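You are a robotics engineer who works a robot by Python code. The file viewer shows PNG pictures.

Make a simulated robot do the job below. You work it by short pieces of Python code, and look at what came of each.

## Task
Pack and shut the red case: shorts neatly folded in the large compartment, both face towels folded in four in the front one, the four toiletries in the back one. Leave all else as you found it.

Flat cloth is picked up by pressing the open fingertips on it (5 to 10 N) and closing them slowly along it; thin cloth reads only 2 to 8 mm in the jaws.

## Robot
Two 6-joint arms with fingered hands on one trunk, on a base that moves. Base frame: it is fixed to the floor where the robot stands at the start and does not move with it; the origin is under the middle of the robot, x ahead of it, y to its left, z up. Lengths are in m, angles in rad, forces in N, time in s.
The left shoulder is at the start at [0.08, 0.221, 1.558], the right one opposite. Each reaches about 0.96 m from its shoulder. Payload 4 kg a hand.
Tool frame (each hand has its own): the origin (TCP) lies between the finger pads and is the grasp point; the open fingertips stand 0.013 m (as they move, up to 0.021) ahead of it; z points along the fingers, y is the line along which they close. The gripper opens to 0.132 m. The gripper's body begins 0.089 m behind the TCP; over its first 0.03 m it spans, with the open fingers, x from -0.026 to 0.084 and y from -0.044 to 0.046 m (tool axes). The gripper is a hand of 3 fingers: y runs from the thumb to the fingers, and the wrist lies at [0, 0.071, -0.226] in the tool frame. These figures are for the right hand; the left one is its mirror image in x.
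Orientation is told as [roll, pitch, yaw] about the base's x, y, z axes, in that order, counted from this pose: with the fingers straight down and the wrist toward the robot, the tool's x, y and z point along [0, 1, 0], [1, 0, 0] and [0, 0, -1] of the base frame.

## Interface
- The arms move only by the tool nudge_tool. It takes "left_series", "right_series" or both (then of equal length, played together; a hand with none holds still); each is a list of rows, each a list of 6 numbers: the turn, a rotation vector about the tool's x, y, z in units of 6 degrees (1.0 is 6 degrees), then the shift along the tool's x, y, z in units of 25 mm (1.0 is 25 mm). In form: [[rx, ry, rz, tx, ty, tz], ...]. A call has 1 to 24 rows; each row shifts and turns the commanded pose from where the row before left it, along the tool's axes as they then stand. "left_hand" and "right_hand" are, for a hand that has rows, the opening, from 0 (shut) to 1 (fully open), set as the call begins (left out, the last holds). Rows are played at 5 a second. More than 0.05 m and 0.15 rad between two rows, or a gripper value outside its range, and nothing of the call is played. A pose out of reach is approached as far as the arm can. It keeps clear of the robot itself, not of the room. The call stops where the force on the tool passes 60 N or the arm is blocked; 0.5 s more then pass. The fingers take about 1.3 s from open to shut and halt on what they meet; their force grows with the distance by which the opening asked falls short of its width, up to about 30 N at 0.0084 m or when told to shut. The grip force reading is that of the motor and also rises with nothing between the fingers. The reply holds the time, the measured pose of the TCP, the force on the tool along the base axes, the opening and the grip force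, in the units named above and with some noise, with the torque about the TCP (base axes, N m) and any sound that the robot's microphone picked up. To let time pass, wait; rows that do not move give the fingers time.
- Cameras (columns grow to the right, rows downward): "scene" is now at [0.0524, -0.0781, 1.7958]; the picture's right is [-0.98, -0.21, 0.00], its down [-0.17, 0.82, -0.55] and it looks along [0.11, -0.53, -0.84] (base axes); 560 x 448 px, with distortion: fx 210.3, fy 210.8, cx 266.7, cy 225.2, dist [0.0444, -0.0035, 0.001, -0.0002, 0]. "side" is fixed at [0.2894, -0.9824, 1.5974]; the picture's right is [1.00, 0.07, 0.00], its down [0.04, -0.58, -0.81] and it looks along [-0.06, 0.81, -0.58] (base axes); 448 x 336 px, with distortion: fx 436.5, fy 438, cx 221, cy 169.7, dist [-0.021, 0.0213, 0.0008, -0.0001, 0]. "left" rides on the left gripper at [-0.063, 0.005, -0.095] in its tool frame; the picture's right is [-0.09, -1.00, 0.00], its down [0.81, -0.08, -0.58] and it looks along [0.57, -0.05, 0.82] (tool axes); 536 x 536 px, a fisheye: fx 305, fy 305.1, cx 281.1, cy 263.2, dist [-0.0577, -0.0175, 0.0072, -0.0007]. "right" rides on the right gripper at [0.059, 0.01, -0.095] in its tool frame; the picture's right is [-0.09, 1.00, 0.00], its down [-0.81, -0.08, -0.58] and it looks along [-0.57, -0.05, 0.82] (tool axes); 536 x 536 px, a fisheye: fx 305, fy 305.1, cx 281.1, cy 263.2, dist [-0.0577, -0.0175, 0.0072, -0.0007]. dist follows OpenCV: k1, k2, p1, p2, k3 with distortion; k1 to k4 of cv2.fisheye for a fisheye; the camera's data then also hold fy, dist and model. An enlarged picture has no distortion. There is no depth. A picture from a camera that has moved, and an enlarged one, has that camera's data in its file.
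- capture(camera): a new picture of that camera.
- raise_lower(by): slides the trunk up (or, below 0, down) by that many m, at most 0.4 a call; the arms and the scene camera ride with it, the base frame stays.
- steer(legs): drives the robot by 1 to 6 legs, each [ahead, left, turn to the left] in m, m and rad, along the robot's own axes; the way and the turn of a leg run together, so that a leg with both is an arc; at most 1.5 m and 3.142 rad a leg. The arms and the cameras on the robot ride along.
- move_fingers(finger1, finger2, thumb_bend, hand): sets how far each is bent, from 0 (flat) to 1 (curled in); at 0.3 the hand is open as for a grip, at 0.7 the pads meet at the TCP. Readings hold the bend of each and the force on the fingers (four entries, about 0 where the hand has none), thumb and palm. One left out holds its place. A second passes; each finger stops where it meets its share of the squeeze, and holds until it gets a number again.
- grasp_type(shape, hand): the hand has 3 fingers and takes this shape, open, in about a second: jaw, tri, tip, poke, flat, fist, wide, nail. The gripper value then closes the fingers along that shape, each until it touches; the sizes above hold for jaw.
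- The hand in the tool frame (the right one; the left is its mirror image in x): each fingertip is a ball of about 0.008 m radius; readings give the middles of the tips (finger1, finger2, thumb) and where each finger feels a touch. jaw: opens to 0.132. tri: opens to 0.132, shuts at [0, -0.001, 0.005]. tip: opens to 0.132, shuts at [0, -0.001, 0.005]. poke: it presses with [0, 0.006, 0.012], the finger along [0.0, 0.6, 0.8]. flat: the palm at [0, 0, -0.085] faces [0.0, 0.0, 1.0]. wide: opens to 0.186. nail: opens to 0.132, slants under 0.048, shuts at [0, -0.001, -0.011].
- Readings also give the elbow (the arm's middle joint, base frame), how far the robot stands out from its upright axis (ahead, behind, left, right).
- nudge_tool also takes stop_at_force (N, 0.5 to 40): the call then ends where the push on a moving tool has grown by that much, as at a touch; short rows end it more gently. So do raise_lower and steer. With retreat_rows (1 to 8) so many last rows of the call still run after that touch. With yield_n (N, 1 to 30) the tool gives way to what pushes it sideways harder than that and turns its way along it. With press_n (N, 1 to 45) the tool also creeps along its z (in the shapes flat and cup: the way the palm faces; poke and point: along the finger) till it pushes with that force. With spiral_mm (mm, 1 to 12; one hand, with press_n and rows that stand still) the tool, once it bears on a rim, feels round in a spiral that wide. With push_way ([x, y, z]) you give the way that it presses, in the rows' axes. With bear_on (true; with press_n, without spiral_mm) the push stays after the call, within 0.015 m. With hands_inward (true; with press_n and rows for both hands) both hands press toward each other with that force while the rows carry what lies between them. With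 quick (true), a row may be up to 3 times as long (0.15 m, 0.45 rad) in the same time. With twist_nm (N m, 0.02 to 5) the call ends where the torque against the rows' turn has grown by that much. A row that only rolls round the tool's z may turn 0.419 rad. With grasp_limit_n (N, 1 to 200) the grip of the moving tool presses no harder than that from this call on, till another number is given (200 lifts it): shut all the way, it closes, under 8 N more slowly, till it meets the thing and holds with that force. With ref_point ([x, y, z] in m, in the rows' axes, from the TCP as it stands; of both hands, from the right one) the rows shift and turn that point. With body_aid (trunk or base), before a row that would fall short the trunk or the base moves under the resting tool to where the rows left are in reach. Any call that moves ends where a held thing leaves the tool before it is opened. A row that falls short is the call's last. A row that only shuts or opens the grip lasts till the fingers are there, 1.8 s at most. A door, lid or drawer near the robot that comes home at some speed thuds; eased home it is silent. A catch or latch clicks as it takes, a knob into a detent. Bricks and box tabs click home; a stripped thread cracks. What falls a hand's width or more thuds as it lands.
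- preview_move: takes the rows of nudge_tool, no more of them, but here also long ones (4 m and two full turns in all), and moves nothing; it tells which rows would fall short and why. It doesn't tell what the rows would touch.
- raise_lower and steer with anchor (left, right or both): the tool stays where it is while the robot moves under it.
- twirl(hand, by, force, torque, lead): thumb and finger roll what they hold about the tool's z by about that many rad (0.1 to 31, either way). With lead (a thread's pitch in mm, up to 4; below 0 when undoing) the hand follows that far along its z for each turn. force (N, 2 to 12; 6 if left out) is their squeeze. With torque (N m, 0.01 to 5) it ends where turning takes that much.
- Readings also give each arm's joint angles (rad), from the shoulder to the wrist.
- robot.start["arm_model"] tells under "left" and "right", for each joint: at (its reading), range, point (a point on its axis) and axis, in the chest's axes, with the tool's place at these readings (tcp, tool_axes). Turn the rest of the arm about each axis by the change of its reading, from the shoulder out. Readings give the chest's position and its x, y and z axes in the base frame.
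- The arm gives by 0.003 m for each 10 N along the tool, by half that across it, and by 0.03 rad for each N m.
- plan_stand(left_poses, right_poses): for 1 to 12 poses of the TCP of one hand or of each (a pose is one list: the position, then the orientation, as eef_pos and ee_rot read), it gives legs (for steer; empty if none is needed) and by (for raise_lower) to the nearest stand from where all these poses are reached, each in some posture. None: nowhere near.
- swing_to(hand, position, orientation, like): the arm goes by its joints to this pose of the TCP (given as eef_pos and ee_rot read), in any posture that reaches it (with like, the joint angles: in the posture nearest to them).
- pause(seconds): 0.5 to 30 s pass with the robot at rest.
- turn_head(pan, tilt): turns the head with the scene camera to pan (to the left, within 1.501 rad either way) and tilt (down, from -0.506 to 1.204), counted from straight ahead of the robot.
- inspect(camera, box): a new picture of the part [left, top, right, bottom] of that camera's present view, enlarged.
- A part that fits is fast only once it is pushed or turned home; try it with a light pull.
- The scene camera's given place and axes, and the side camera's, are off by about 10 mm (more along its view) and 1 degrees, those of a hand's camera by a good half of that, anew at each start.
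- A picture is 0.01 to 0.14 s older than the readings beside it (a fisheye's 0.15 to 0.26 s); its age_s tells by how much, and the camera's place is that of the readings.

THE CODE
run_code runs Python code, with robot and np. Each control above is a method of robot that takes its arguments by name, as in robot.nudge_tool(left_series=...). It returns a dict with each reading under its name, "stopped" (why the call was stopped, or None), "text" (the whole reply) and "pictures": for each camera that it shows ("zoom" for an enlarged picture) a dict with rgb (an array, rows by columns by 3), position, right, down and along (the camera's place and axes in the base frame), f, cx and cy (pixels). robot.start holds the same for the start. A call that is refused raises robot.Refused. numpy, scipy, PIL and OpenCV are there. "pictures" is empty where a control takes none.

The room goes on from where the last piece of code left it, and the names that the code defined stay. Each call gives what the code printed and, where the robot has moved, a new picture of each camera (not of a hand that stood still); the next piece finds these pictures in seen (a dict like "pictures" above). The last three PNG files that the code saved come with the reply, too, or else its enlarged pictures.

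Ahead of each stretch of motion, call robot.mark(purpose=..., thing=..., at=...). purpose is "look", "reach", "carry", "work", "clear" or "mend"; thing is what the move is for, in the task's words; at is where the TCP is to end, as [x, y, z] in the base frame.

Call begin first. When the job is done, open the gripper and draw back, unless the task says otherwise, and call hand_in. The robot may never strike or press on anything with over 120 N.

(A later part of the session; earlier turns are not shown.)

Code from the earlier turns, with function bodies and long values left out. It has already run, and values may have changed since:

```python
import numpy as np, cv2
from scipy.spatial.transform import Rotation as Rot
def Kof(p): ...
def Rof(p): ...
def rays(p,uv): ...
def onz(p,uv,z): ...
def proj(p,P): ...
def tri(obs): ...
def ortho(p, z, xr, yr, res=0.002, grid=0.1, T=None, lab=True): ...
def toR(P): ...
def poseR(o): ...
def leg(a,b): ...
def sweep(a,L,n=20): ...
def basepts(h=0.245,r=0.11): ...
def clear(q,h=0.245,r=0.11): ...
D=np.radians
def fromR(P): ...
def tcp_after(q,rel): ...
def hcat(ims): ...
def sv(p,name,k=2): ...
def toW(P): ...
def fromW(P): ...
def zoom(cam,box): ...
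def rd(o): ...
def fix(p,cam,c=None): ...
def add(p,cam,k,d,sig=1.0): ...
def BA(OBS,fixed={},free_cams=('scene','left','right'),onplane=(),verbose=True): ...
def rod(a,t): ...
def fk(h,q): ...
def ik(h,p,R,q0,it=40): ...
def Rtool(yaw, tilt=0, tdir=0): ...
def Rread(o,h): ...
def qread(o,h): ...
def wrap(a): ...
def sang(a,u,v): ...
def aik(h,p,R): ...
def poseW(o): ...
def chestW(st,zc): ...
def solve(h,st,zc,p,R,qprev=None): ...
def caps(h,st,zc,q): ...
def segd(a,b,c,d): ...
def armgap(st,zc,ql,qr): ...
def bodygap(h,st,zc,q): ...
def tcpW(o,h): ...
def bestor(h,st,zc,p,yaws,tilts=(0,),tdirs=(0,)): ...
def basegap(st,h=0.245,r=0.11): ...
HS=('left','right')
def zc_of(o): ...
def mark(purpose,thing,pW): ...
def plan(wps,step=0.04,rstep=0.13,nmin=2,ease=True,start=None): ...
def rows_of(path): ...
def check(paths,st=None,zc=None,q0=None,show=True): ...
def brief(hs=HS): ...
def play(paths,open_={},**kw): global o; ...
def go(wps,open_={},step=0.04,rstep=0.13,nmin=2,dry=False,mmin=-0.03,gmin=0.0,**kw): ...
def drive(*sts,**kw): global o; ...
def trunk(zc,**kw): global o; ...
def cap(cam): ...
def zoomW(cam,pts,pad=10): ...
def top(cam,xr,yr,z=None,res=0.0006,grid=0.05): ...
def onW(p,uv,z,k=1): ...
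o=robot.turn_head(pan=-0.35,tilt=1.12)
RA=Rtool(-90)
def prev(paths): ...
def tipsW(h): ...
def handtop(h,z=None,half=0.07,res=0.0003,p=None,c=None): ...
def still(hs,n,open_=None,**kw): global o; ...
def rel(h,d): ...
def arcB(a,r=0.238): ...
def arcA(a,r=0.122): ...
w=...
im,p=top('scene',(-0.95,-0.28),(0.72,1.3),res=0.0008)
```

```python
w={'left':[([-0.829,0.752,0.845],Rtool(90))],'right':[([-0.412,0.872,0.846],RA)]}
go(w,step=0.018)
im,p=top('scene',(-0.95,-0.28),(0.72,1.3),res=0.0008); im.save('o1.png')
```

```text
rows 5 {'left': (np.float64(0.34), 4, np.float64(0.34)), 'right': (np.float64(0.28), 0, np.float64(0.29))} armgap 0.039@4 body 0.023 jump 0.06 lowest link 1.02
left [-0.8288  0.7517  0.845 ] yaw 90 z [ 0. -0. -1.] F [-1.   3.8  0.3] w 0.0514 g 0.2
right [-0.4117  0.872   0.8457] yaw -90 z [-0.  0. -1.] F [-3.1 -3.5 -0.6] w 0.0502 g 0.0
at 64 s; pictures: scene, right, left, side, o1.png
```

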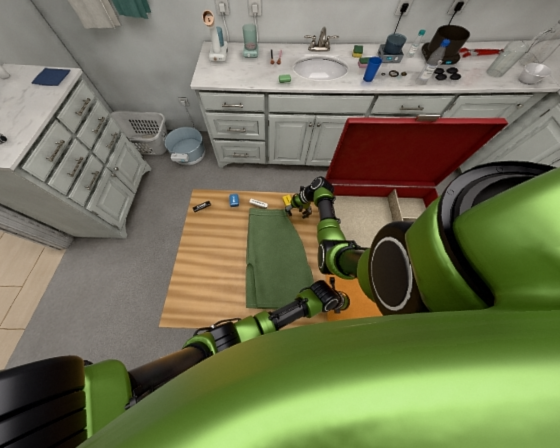

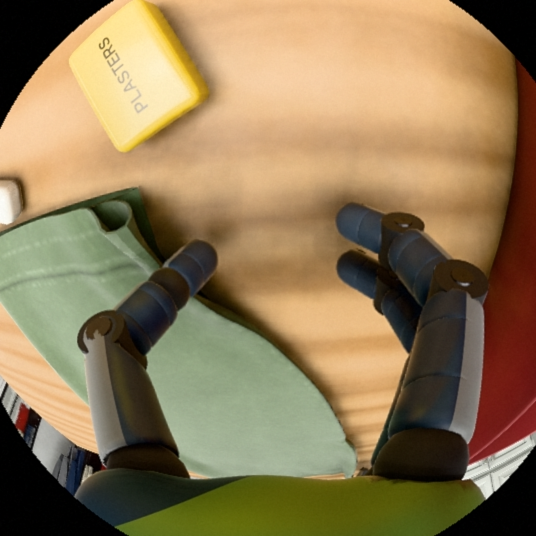

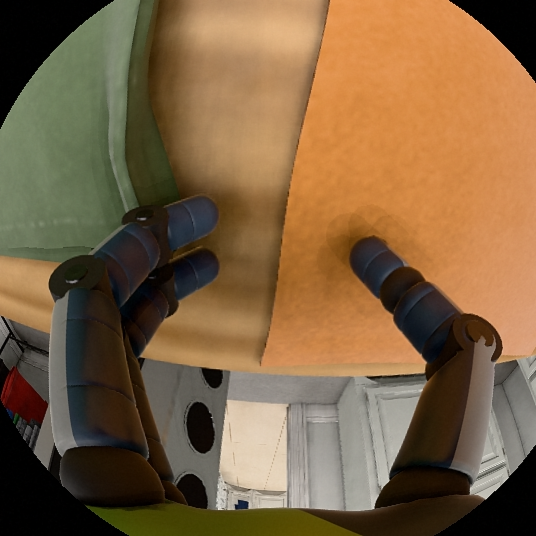

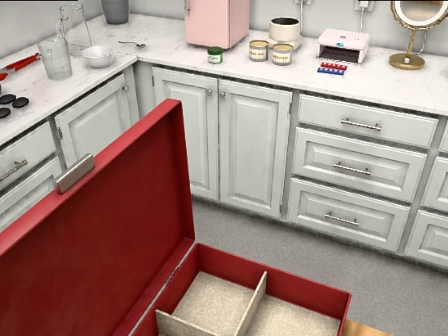

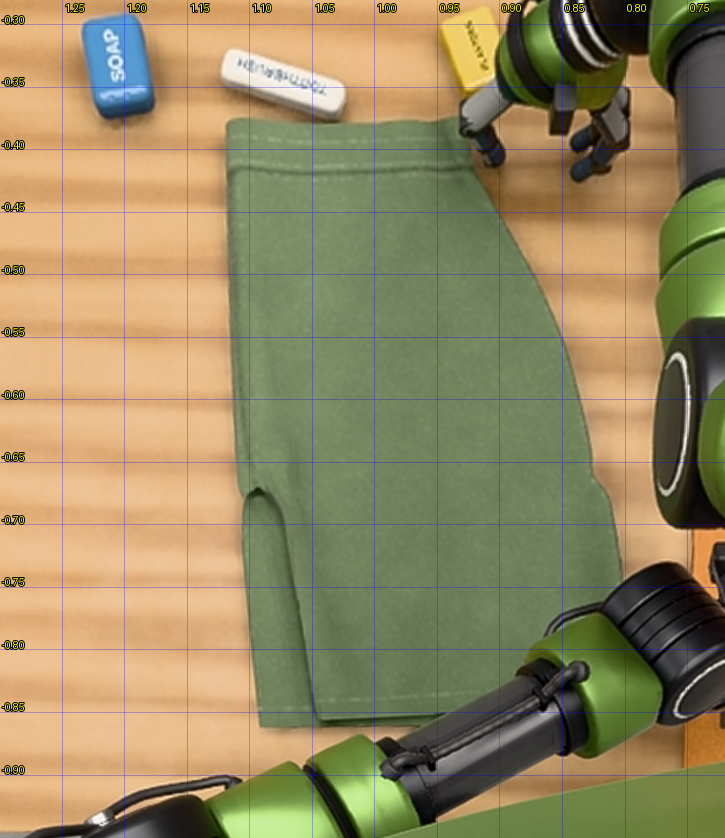

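```python
def via(st_to,p,R,st_from=None):
    """pose to take now so that it becomes (p,R) once the base stands at st_to"""
    a=poseW(o) if st_from is None else st_from; Rz=Rot.from_euler('z',a[2]-st_to[2]).as_matrix()
    return Rz@(np.array(p,float)-[st_to[0],st_to[1],0])+[a[0],a[1],0],Rz@R
ST3=np.array([-1.02,0.96,0.])
GL=np.array([-0.622,1.083,0.885]); GR=np.array([-0.612,0.868,0.885]); RG=Rtool(3)
mark("reach","shorts",GL)
trunk(1.585)
tl=via(ST3,GL,Rtool(3,5,0)); tr=via(ST3,GR,Rtool(3,5,0))
w={'left':[([-0.80,1.0,0.895],Rtool(70,3,20)),tl],'right':[([-0.52,0.92,0.90],Rtool(-50,5,20)),tr]}
print(prev(plan(w))); c=go(w,dry=True); print(np.round(c['M']['left'],2),np.round(c['M']['right'],2))
for h,g in(('left',GL),('right',GR)): print(solve(h,ST3,1.585,g-[0,0,0.045],RG))
```

```text
chest 1.585 None
['every row is in reach']
rows 18 {'left': (np.float64(0.03), 17, np.float64(0.03)), 'right': (np.float64(0.03), 17, np.float64(0.03))} armgap 0.034@1 body 0.027 jump 0.14 lowest link 1.07
[0.4  0.48 0.56 0.65 0.74 0.79 0.7  0.59 0.48 0.38 0.29 0.22 0.15 0.1  0.06 0.04 0.03 0.03] [0.31 0.36 0.42 0.41 0.36 0.31 0.28 0.23 0.19 0.15 0.12 0.1  0.08 0.06 0.05 0.04 0.03 0.03]
(array([-0.235 ,  0.1462,  1.0658,  0.1929, -1.8876,  0.2834]), np.float64(0.11953798831112272))
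(array([-0.324 ,  0.2149,  0.9726,  0.1826, -1.866 ,  0.2627]), np.float64(0.14116530575860486))
at 65 s; pictures: scene, right, left, side
```

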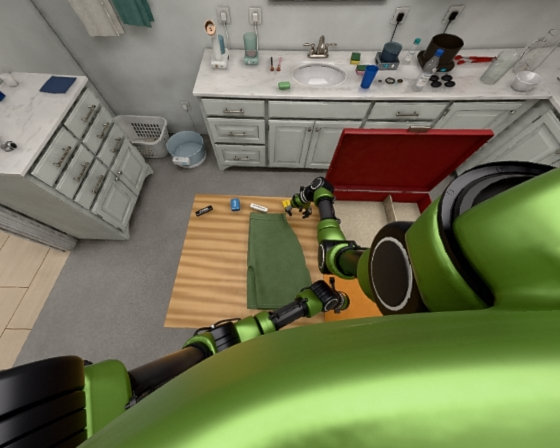

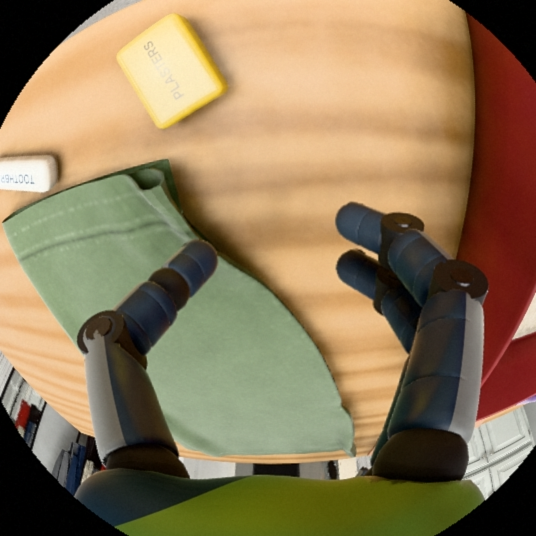

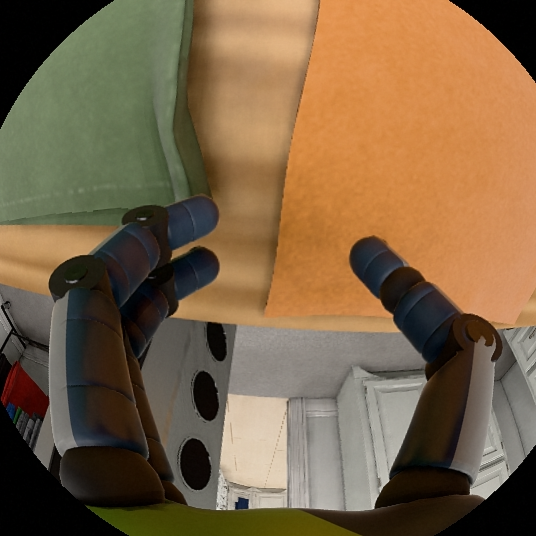

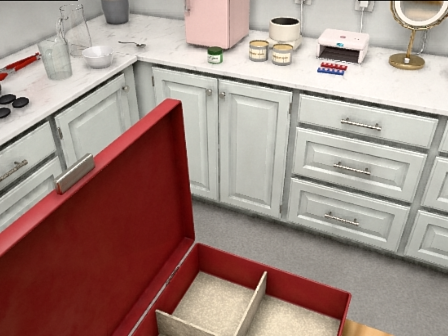

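```python
tl=via(ST3,GL,Rtool(3,8,0)); tr=via(ST3,GR,Rtool(3,8,0))
w={'left':[([-0.80,1.0,0.895],Rtool(70,4,20)),tl],'right':[([-0.52,0.92,0.90],Rtool(-50,6,20)),tr]}
go(w,{'left':0.07,'right':0.07})
im0,p=top('scene',(-0.95,-0.28),(0.72,1.3),res=0.0008)
drive(ST3); brief()
im,p=top('scene',(-0.95,-0.28),(0.72,1.3),res=0.0008); hcat([im0,im]).save('o1.png')
im,p=top('scene',(-0.7,-0.2),(0.15,0.8),z=0.905,res=0.0007); im.save('o2.png'); pcase=p
```

```text
rows 18 {'left': (np.float64(0.07), 17, np.float64(0.07)), 'right': (np.float64(0.07), 16, np.float64(0.07))} armgap 0.033@1 body 0.027 jump 0.14 lowest link 1.07
left [-0.7092  1.2441  0.8865] yaw 26 z [ 0.13  0.06 -0.99] F [-0.6 -0.2 -0.1] w 0.069 g 0.0
right [-0.6175  1.0507  0.8848] yaw 26 z [ 0.13  0.05 -0.99] F [-0.8  0.2  0. ] w 0.0688 g 0.0
base clearance 0.076
stand [-1.0221  0.9579] 0.4 None
left [-0.6239  1.0873  0.8867] yaw 4 z [ 0.14 -0.   -0.99] F [-0.6 -0.2  0. ] w 0.069 g 0.2
right [-0.6125  0.8735  0.8848] yaw 3 z [ 0.14 -0.   -0.99] F [-1.1  0.2 -0.2] w 0.0688 g 0.1
at 72 s; pictures: scene, right, left, side, o1.png, o2.png
```

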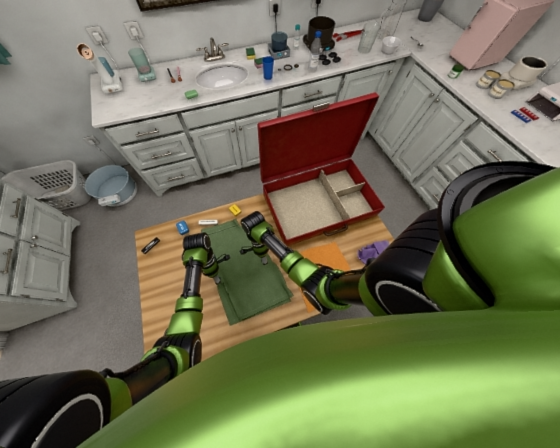

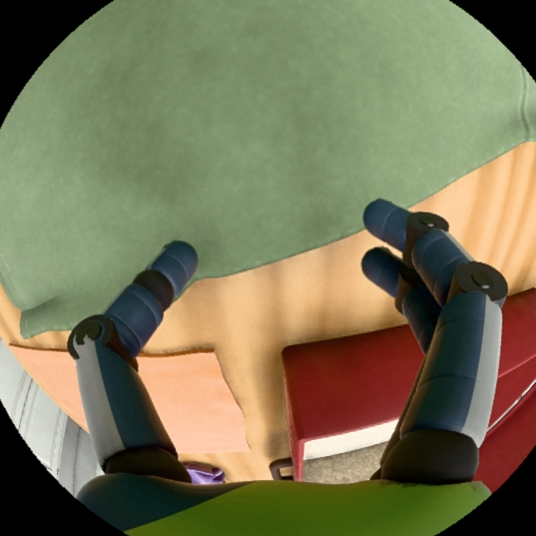

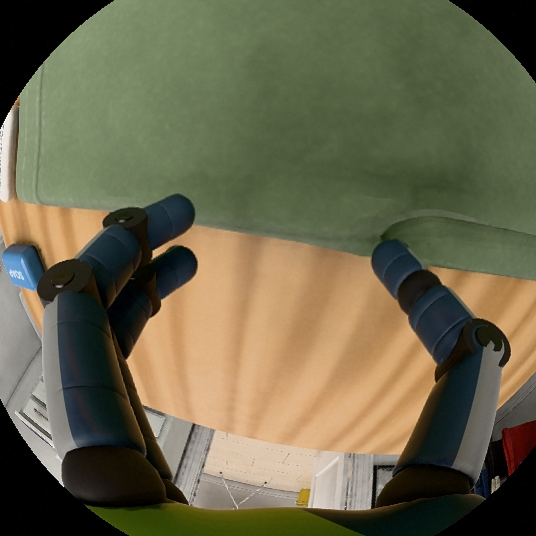

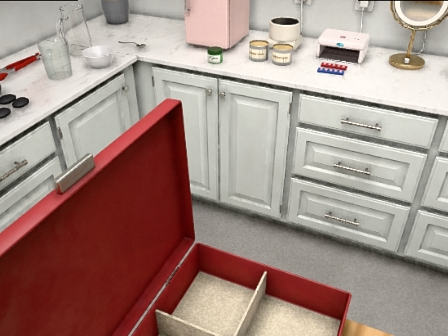

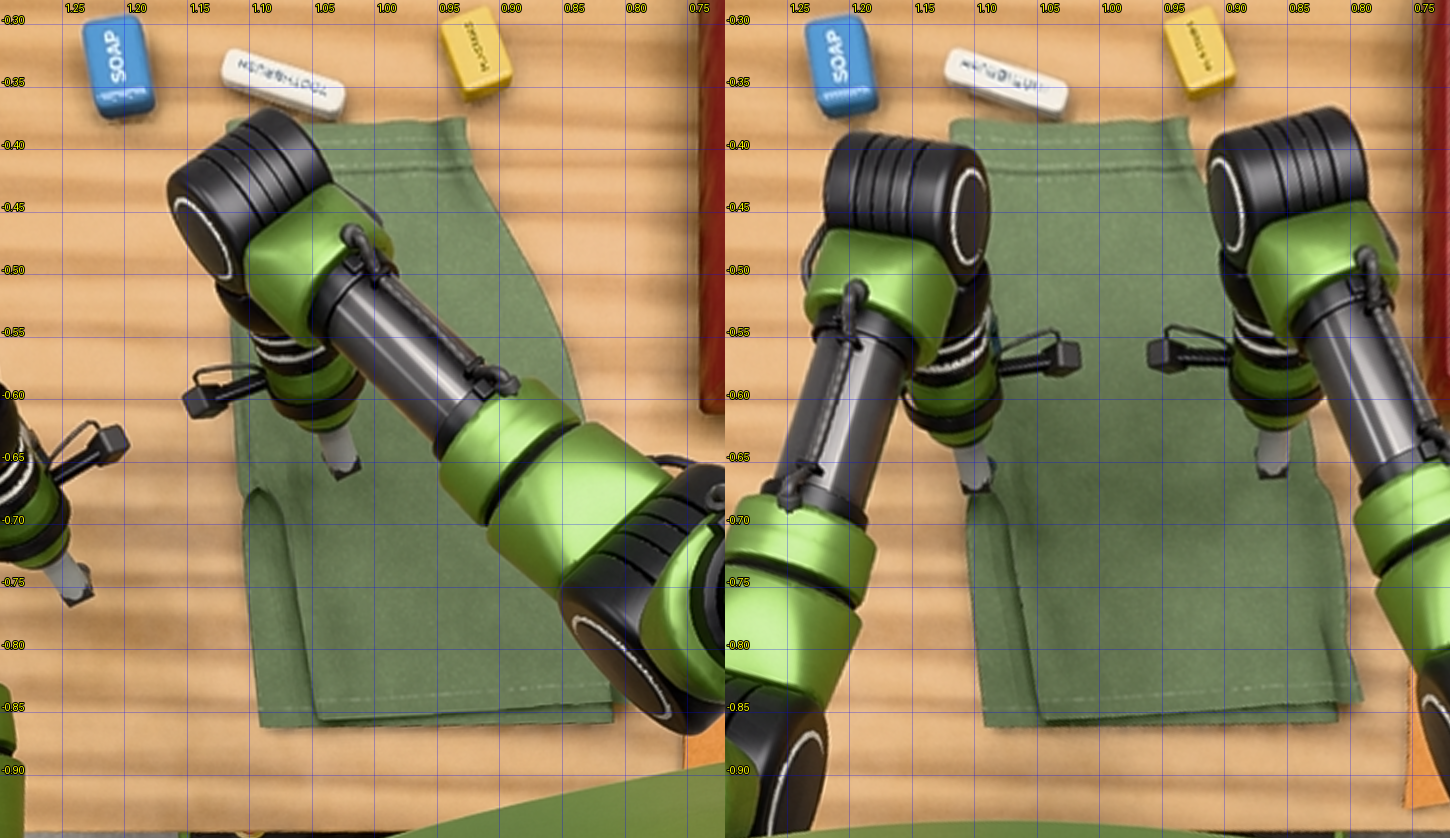

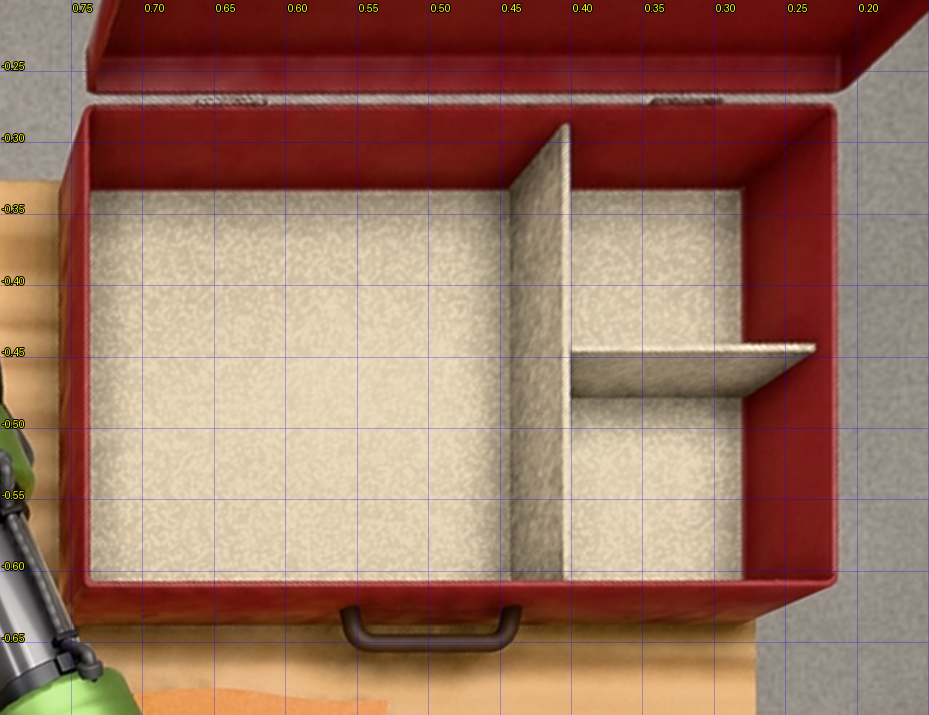

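```python
GL=np.array([-0.6215,1.076,0.85]); GR=np.array([-0.611,0.881,0.85])
mark("reach","shorts",GL-[0,0,0.01])
go({'left':[(GL,RG)],'right':[(GR,RG)]},step=0.015,gmin=-0.02)
still(HS,5,press_n=8); brief()
mark("work","shorts",GL-[0,0,0.01])
still(HS,8,0.0,press_n=8,grasp_limit_n=7.5); brief()
print(o['left_fingertips'],o['right_fingertips'])
```

```text
rows 4 {'left': (np.float64(0.06), 0, np.float64(0.09)), 'right': (np.float64(0.08), 0, np.float64(0.12))} armgap 0.025@3 body 0.042 jump 0.12 lowest link 1.03
left [-0.6213  1.0756  0.85  ] yaw 3 z [ 0.  0. -1.] F [ 0.2 -0.  -0.1] w 0.069 g 0.1
right [-0.61    0.8802  0.8492] yaw 3 z [ 0. -0. -1.] F [-1.1  0.2 -0.2] w 0.0688 g 0.0
left [-0.6214  1.0759  0.8386] yaw 3 z [ 0.  0. -1.] F [-0.1 -0.6  1.7] w 0.0691 g 0.1
right [-0.61    0.88    0.8376] yaw 3 z [ 0.01 -0.   -1.  ] F [-0.7  0.9  4.1] w 0.0688 g 0.0
left [-0.6202  1.0748  0.8384] yaw 3 z [ 0.  0. -1.] F [ 0.3 -0.8 10.9] w 0.0138 g 0.0
right [-0.6089  0.8804  0.8376] yaw 3 z [ 0.  0. -1.] F [-1.   0.2  7.2] w 0.0242 g 0.0
[[-0.0118, 0.0207, 0.0058], [0.0124, 0.0192, 0.0064], [0.0, -0.0137, 0.0052]] [[0.0125, 0.0327, 0.0052], [-0.0126, 0.0271, 0.0058], [0.0008, -0.0128, 0.0054]]
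at 79 s; pictures: scene, right, left, side
```

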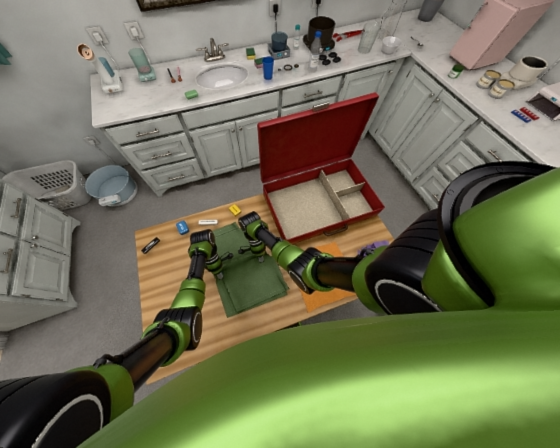

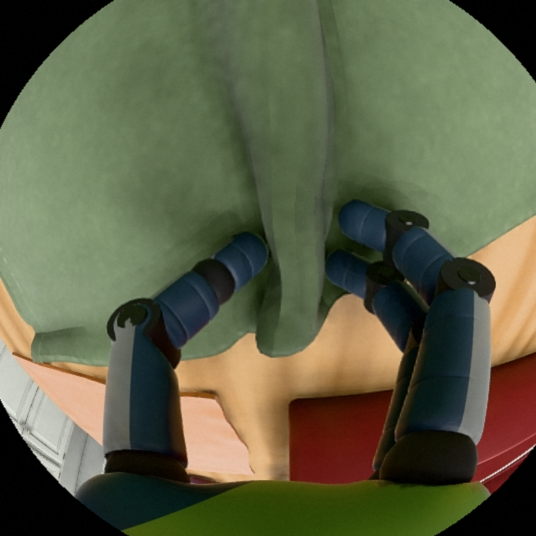

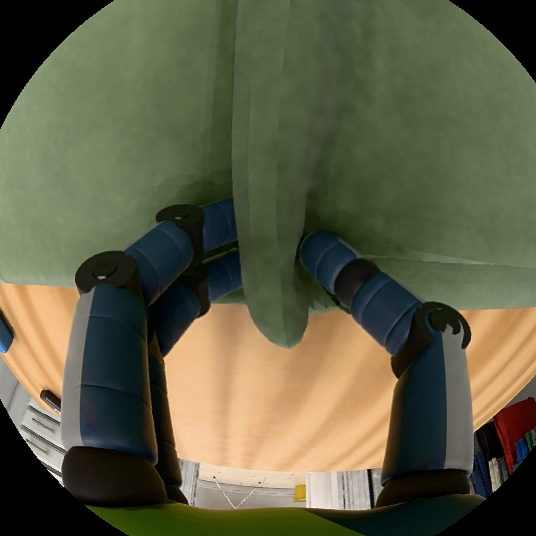

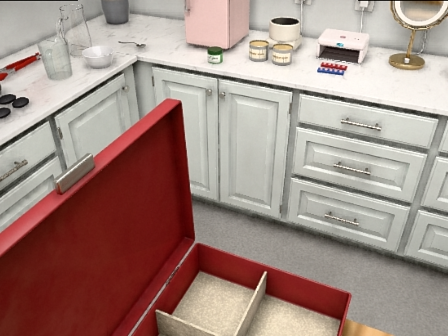

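```python
still(HS,3,0.0,press_n=6,grasp_limit_n=200); brief()
pl=tcpW(o,'left')[0]; pr=tcpW(o,'right')[0]
mark("carry","shorts",[-0.5,1.08,1.17])
w={'left':[(pl+[0,0,0.025],Rtool(3,2,0)),(pl+[0.01,0,0.07],Rtool(3,12,0))],'right':[(pr+[0,0,0.025],Rtool(3,2,0)),(pr+[0.01,0,0.07],Rtool(3,12,0))]}
go(w,step=0.018)
p=zoomW('scene',[[x,y,0.82] for x in(-0.9,-0.3) for y in(0.75,1.2)]); sv(p,'o1.png')
```

```text
left [-0.6209  1.0751  0.8375] yaw 3 z [ 0.  0. -1.] F [-0.  -1.6  6.1] w 0.0094 g 30.1
right [-0.6086  0.8808  0.837 ] yaw 3 z [ 0.  0. -1.] F [0.3 1.8 7.5] w 0.0131 g 29.8
rows 6 {'left': (np.float64(0.06), 3, np.float64(0.06)), 'right': (np.float64(0.07), 4, np.float64(0.07))} armgap 0.025@2 body 0.042 jump 0.12 lowest link 1.02
left [-0.611   1.0753  0.9057] yaw 3 z [ 0.2   0.   -0.98] F [-0.5 -1.8 -1. ] w 0.009 g 29.7
right [-0.6     0.8804  0.9044] yaw 3 z [ 0.2  -0.   -0.98] F [-1.   1.5 -0.6] w 0.0122 g 29.7
at 83 s; pictures: scene, right, left, side, o1.png
```

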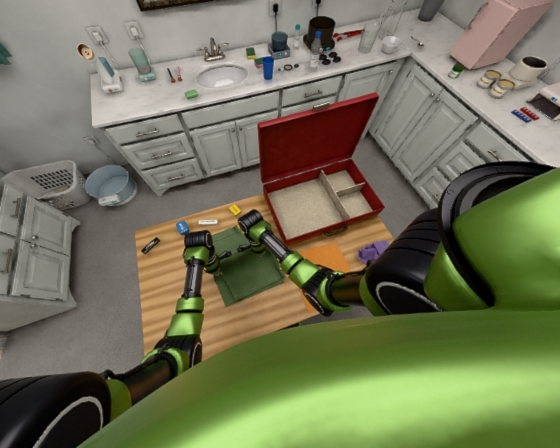

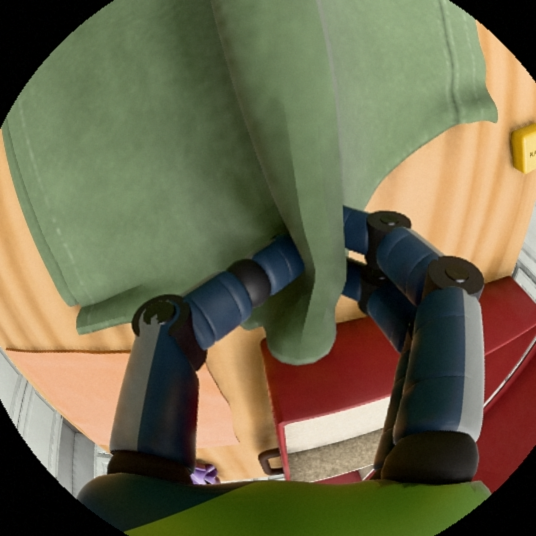

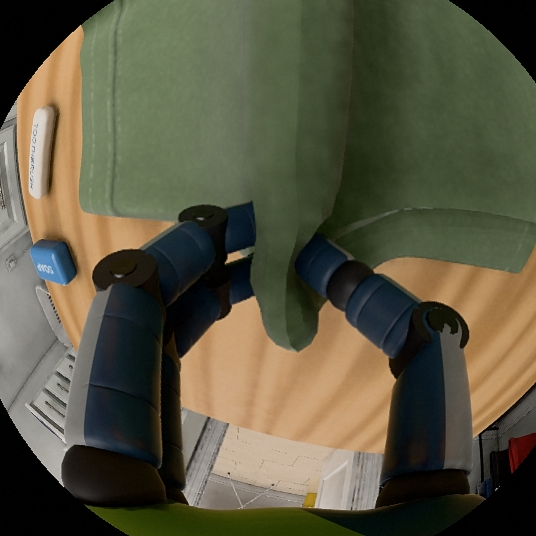

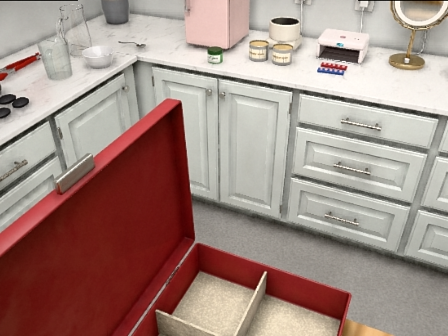

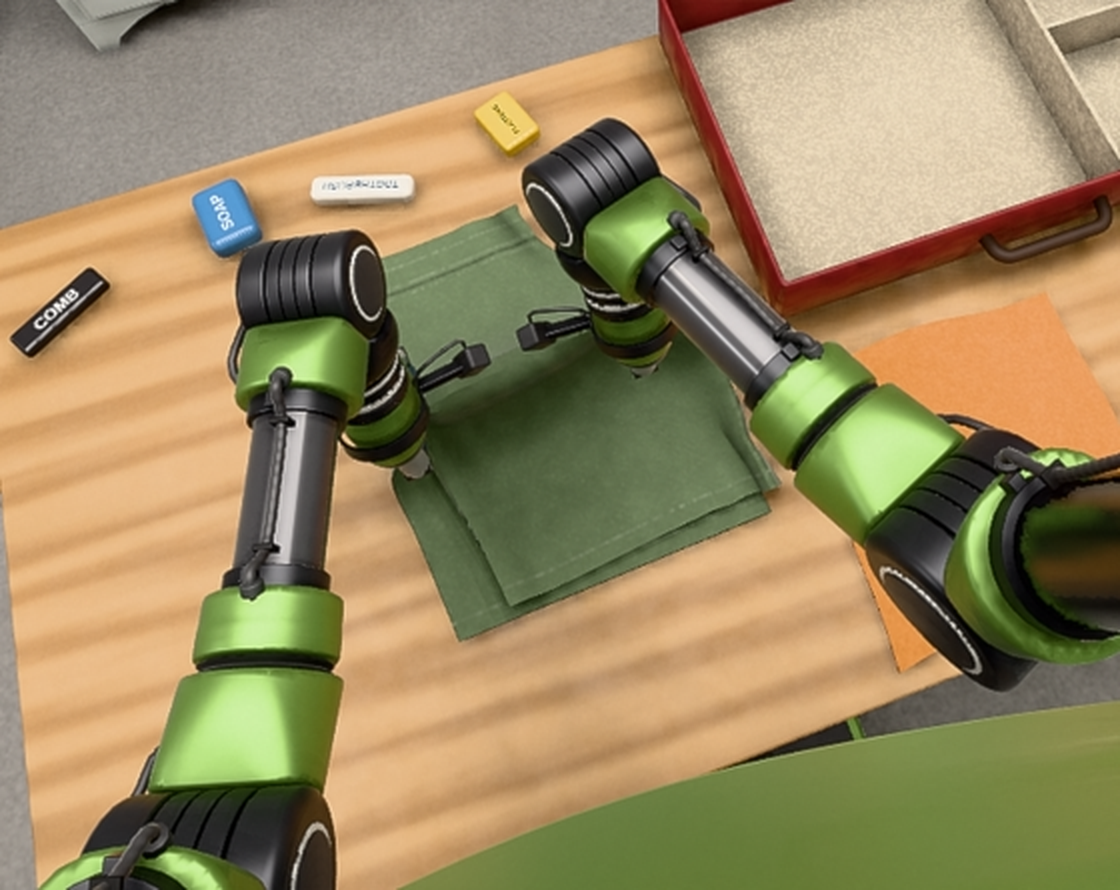

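```python
def pair(c,t,yaw=0,sep=0.195):
    d=np.array([-np.sin(D(yaw)),np.cos(D(yaw)),0])*sep/2; R=Rtool(yaw,t,yaw); c=np.array(c,float)
    return {'left':(c+d,R),'right':(c-d,R)}
def pairs(L): return {h:[x[h] for x in L] for h in HS}
wl=pairs([pair([-0.585,0.978,0.99],25,3),pair([-0.535,0.978,1.09],37,2),pair([-0.46,0.978,1.175],43,0)])
c=go(wl,step=0.035,dry=True); print(np.round(c['M']['left'],2)); print(prev(plan(wl,0.035)))
for s in ([-0.99,0.655,0],[-0.99,0.635,-8],[-0.98,0.62,-8],[-1.0,0.64,-12]):
    s=np.array([s[0],s[1],D(s[2])]); out=[]
    for cc,t in (([-0.36,0.585,1.17],42),([-0.31,0.585,1.07],32),([-0.36,0.585,1.0],26),([-0.44,0.585,0.92],17),([-0.52,0.585,0.85],8)):
        P=pair(cc,t); out.append([round(float(solve(h,s,1.585,*P[h])[1]),2) for h in HS])
    print(s,round(basegap(s),3),out)
```

```text
rows 11 {'left': (np.float64(-0.13), 10, np.float64(-0.13)), 'right': (np.float64(-0.12), 10, np.float64(-0.12))} armgap 0.025@0 body 0.043 jump 0.13 lowest link 1.11
[ 0.06  0.04  0.04  0.02 -0.   -0.02 -0.04 -0.08 -0.11 -0.13 -0.13]
['left hand would fall short: row 7, 8, 9, 10 (row 7: joint 5 at its end (1 is at the shoulder); short by 0.034 m and 0.052 rad; no clear posture reaches the last pose from here; it does with the base -0.141 m ahead and 0.141 to the left; it does with the tool turned by [-0.07, 0.227, 0.122] rad about the base axes; with body_aid the robot looks for a place from which the rows are in reach)', 'right hand would fall short: row 7, 8, 9, 10 (row 7: joint 5 at its end (1 is at the shoulder); short by 0.033 m and 0.052 rad; no clear posture reaches the last pose from here; it does with the base -0.141 m ahead and 0.141 to the left; it does with the tool turned by [-0.052, 0.227, 0.122] rad about the base axes; with body_aid the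 robot looks for a place from which the rows are in reach)']
[-0.99   0.655  0.   ] 0.037 [[-0.04, -0.08], [0.16, 0.1], [0.21, 0.14], [0.23, 0.16], [0.12, 0.21]]
[-0.99    0.635  -0.1396] 0.031 [[-0.09, -0.04], [0.09, 0.17], [0.13, 0.2], [0.17, 0.22], [0.24, 0.13]]
[-0.98    0.62   -0.1396] 0.021 [[-0.1, -0.05], [0.06, 0.15], [0.11, 0.19], [0.15, 0.21], [0.22, 0.15]]
[-1.      0.64   -0.2094] 0.041 [[-0.09, -0.0], [0.08, 0.22], [0.13, 0.18], [0.17, 0.13], [0.23, 0.04]]
at 83 s; pictures: scene, side
```

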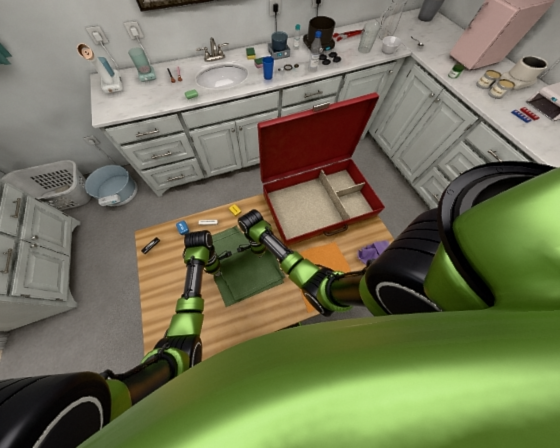

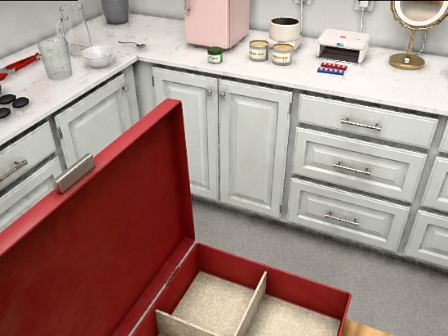

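```python
wl=pairs([pair([-0.58,0.978,0.99],29,3),pair([-0.525,0.978,1.09],45,2),pair([-0.445,0.978,1.17],57,1)])
pv=prev(plan(wl,0.035)); print(pv)
if pv==['every row is in reach']:
    mark("carry","shorts",[-0.445,1.075,1.17])
    go(wl,step=0.035)
    p=zoomW('scene',[[x,y,z] for x in(-0.7,-0.3) for y in(0.75,1.2) for z in(0.82,1.2)]); sv(p,'o1.png')
```

```text
['every row is in reach']
rows 11 {'left': (np.float64(0.07), 0, np.float64(0.19)), 'right': (np.float64(0.07), 0, np.float64(0.19))} armgap 0.025@0 body 0.047 jump 0.14 lowest link 1.11
left [-0.4469  1.0751  1.1693] yaw 1 z [ 0.84  0.02 -0.55] F [-3.7 -3.6 -0.9] w 0.0091 g 30.0
right [-0.4432  0.8792  1.1689] yaw 1 z [ 0.84  0.01 -0.55] F [-1.5  3.3 -1. ] w 0.0118 g 30.1
at 86 s; pictures: scene, right, left, side, o1.png
```

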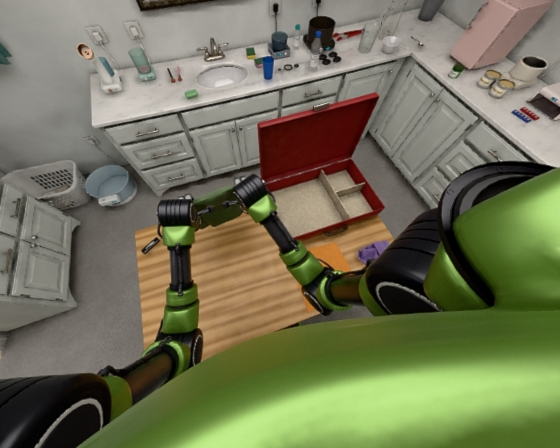

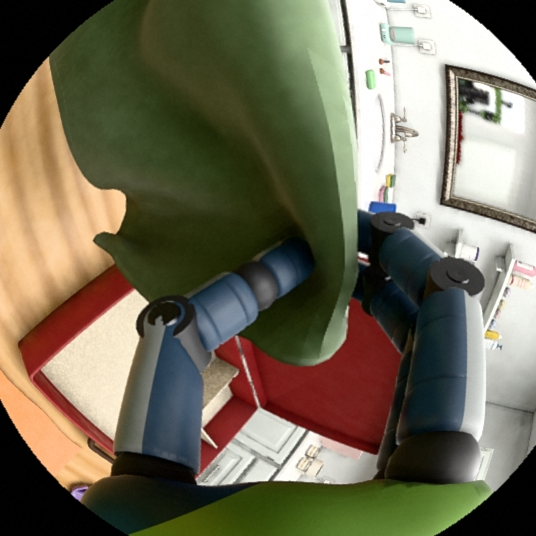

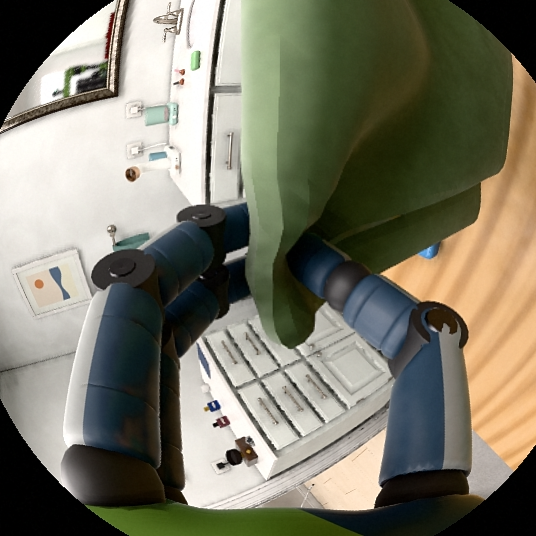

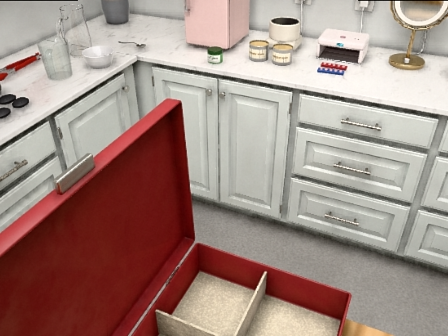

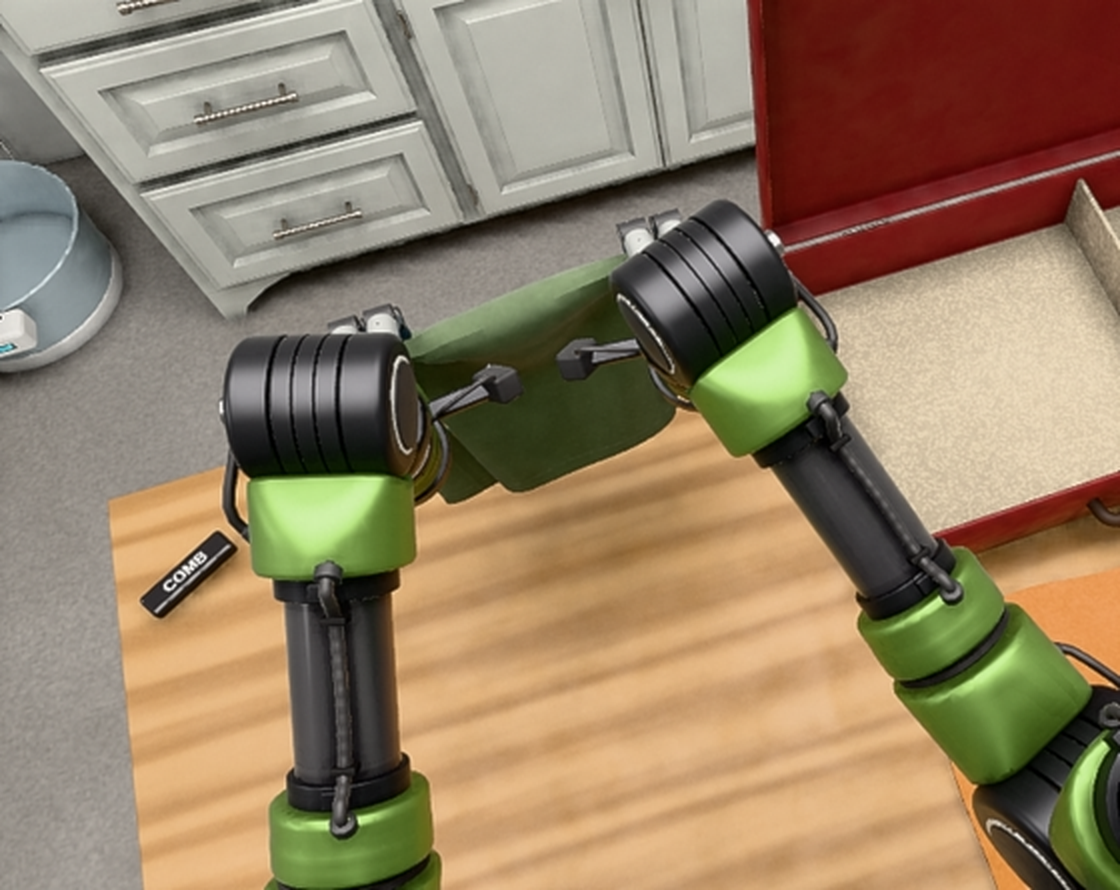

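```python
Ls=fix(seen['left'],'left'); Rs=fix(seen['right'],'right')
a,e=tri([(Ls,[481,220]),(p,[445/2,503/2])]); print(toW(a),e)
b,e=tri([(Ls,[508,160]),(p,[505/2,490/2])]); print(toW(b),e)
ST4=np.array([-0.995,0.65,D(-3)])
if min(a[2],b[2])>0.915:
    mark("carry","shorts",[-0.41,0.735,1.17])
    drive(ST4); brief()
    p=zoomW('scene',[[x,y,z] for x in(-0.65,-0.25) for y in(0.35,0.85) for z in(0.82,1.2)]); sv(p,'o1.png')
```

```text
[[-0.4442  1.1022  0.9251]] [0.0012714253547487723, 0.0012714253547493587]
[[-0.4595  1.0377  0.9488]] [0.010018556171564035, 0.010018556171563636]
base clearance 0.035
stand [-0.9922  0.6542] -2.9 None
left [-0.4136  0.7398  1.1694] yaw -2 z [ 0.84 -0.03 -0.55] F [-3.8 -2.8 -0.6] w 0.0091 g 30.7
right [-0.4209  0.5446  1.1697] yaw -2 z [ 0.84 -0.04 -0.54] F [-1.1  2.4 -1.1] w 0.0118 g 30.6
at 90 s; pictures: scene, right, left, side, o1.png
```

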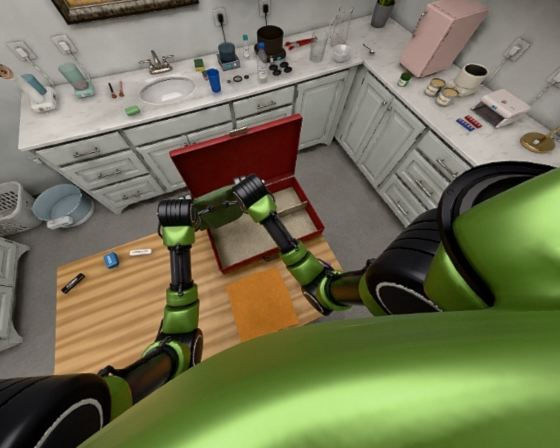

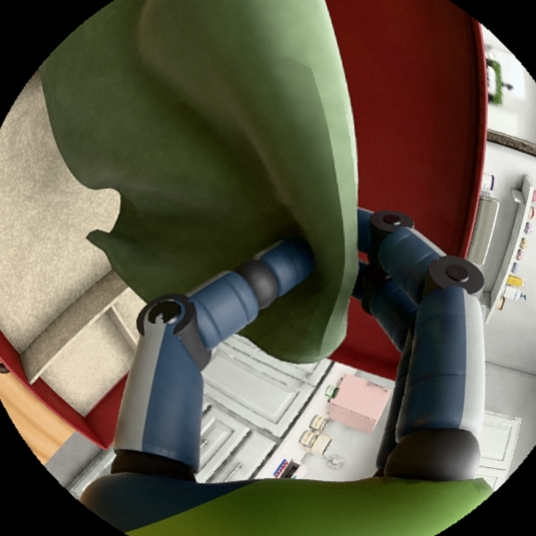

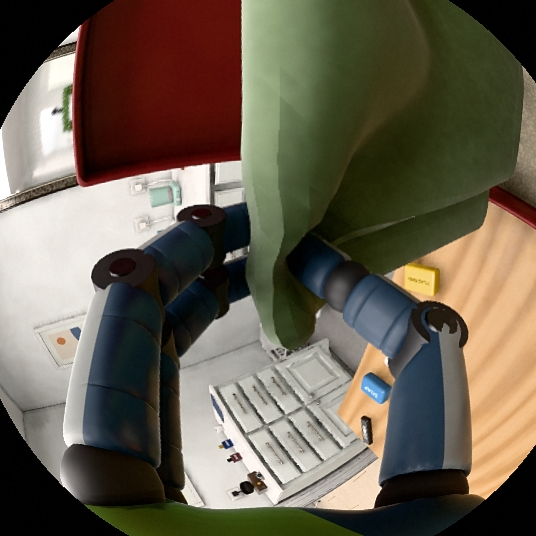

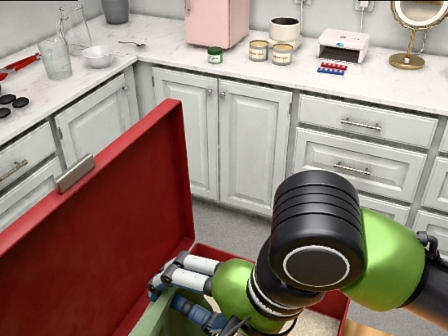

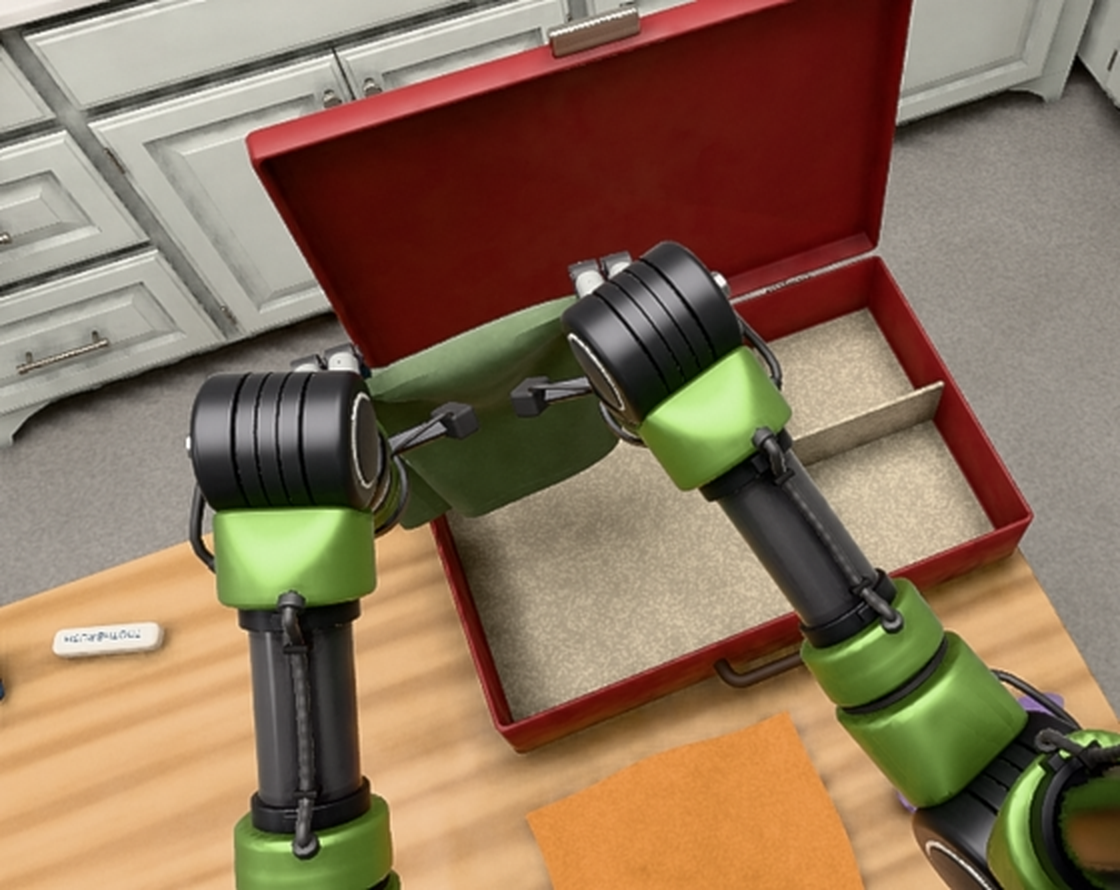

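```python
def intool(h,uv,xpl,p=None):
    p=p or cap(h); P,R=tcpW(o,h); c=R.T@(toW(p['position'])[0]-P); d=toW(rays(p,uv))@R
    return c+d*((xpl-c[0])/d[:,0])[:,None]
print(intool('right',[[162,318],[247,283],[292,258],[455,275]],0.010))
wl=pairs([pair([-0.375,0.588,1.168],54,0),pair([-0.33,0.585,1.135],46,0),pair([-0.308,0.585,1.09],37,0)])
pv=prev(plan(wl,0.025)); print(pv)
if pv==['every row is in reach']:
    mark("carry","shorts",[-0.53,0.68,0.855])
    go(wl,step=0.025)
    p=zoomW('scene',[[x,y,z] for x in(-0.62,-0.25) for y in(0.35,0.78) for z in(0.82,1.1)]); sv(p,'o1.png')
```

```text
[[ 0.01   -0.0334 -0.0403]
 [ 0.01   -0.0097 -0.0268]
 [ 0.01    0.004  -0.0156]
 [ 0.01    0.0546 -0.0321]]
['every row is in reach']
rows 9 {'left': (np.float64(0.13), 4, np.float64(0.15)), 'right': (np.float64(0.13), 6, np.float64(0.14))} armgap 0.025@0 body 0.042 jump 0.13 lowest link 1.15
left [-0.3077  0.6793  1.0901] yaw 0 z [ 0.6  0.  -0.8] F [-2.2 -2.6 -0.7] w 0.0091 g 30.6
right [-0.3079  0.4843  1.0893] yaw 0 z [ 0.6  0.  -0.8] F [-1.8  2.1 -1. ] w 0.0115 g 30.2
at 94 s; pictures: scene, right, left, side, o1.png
```

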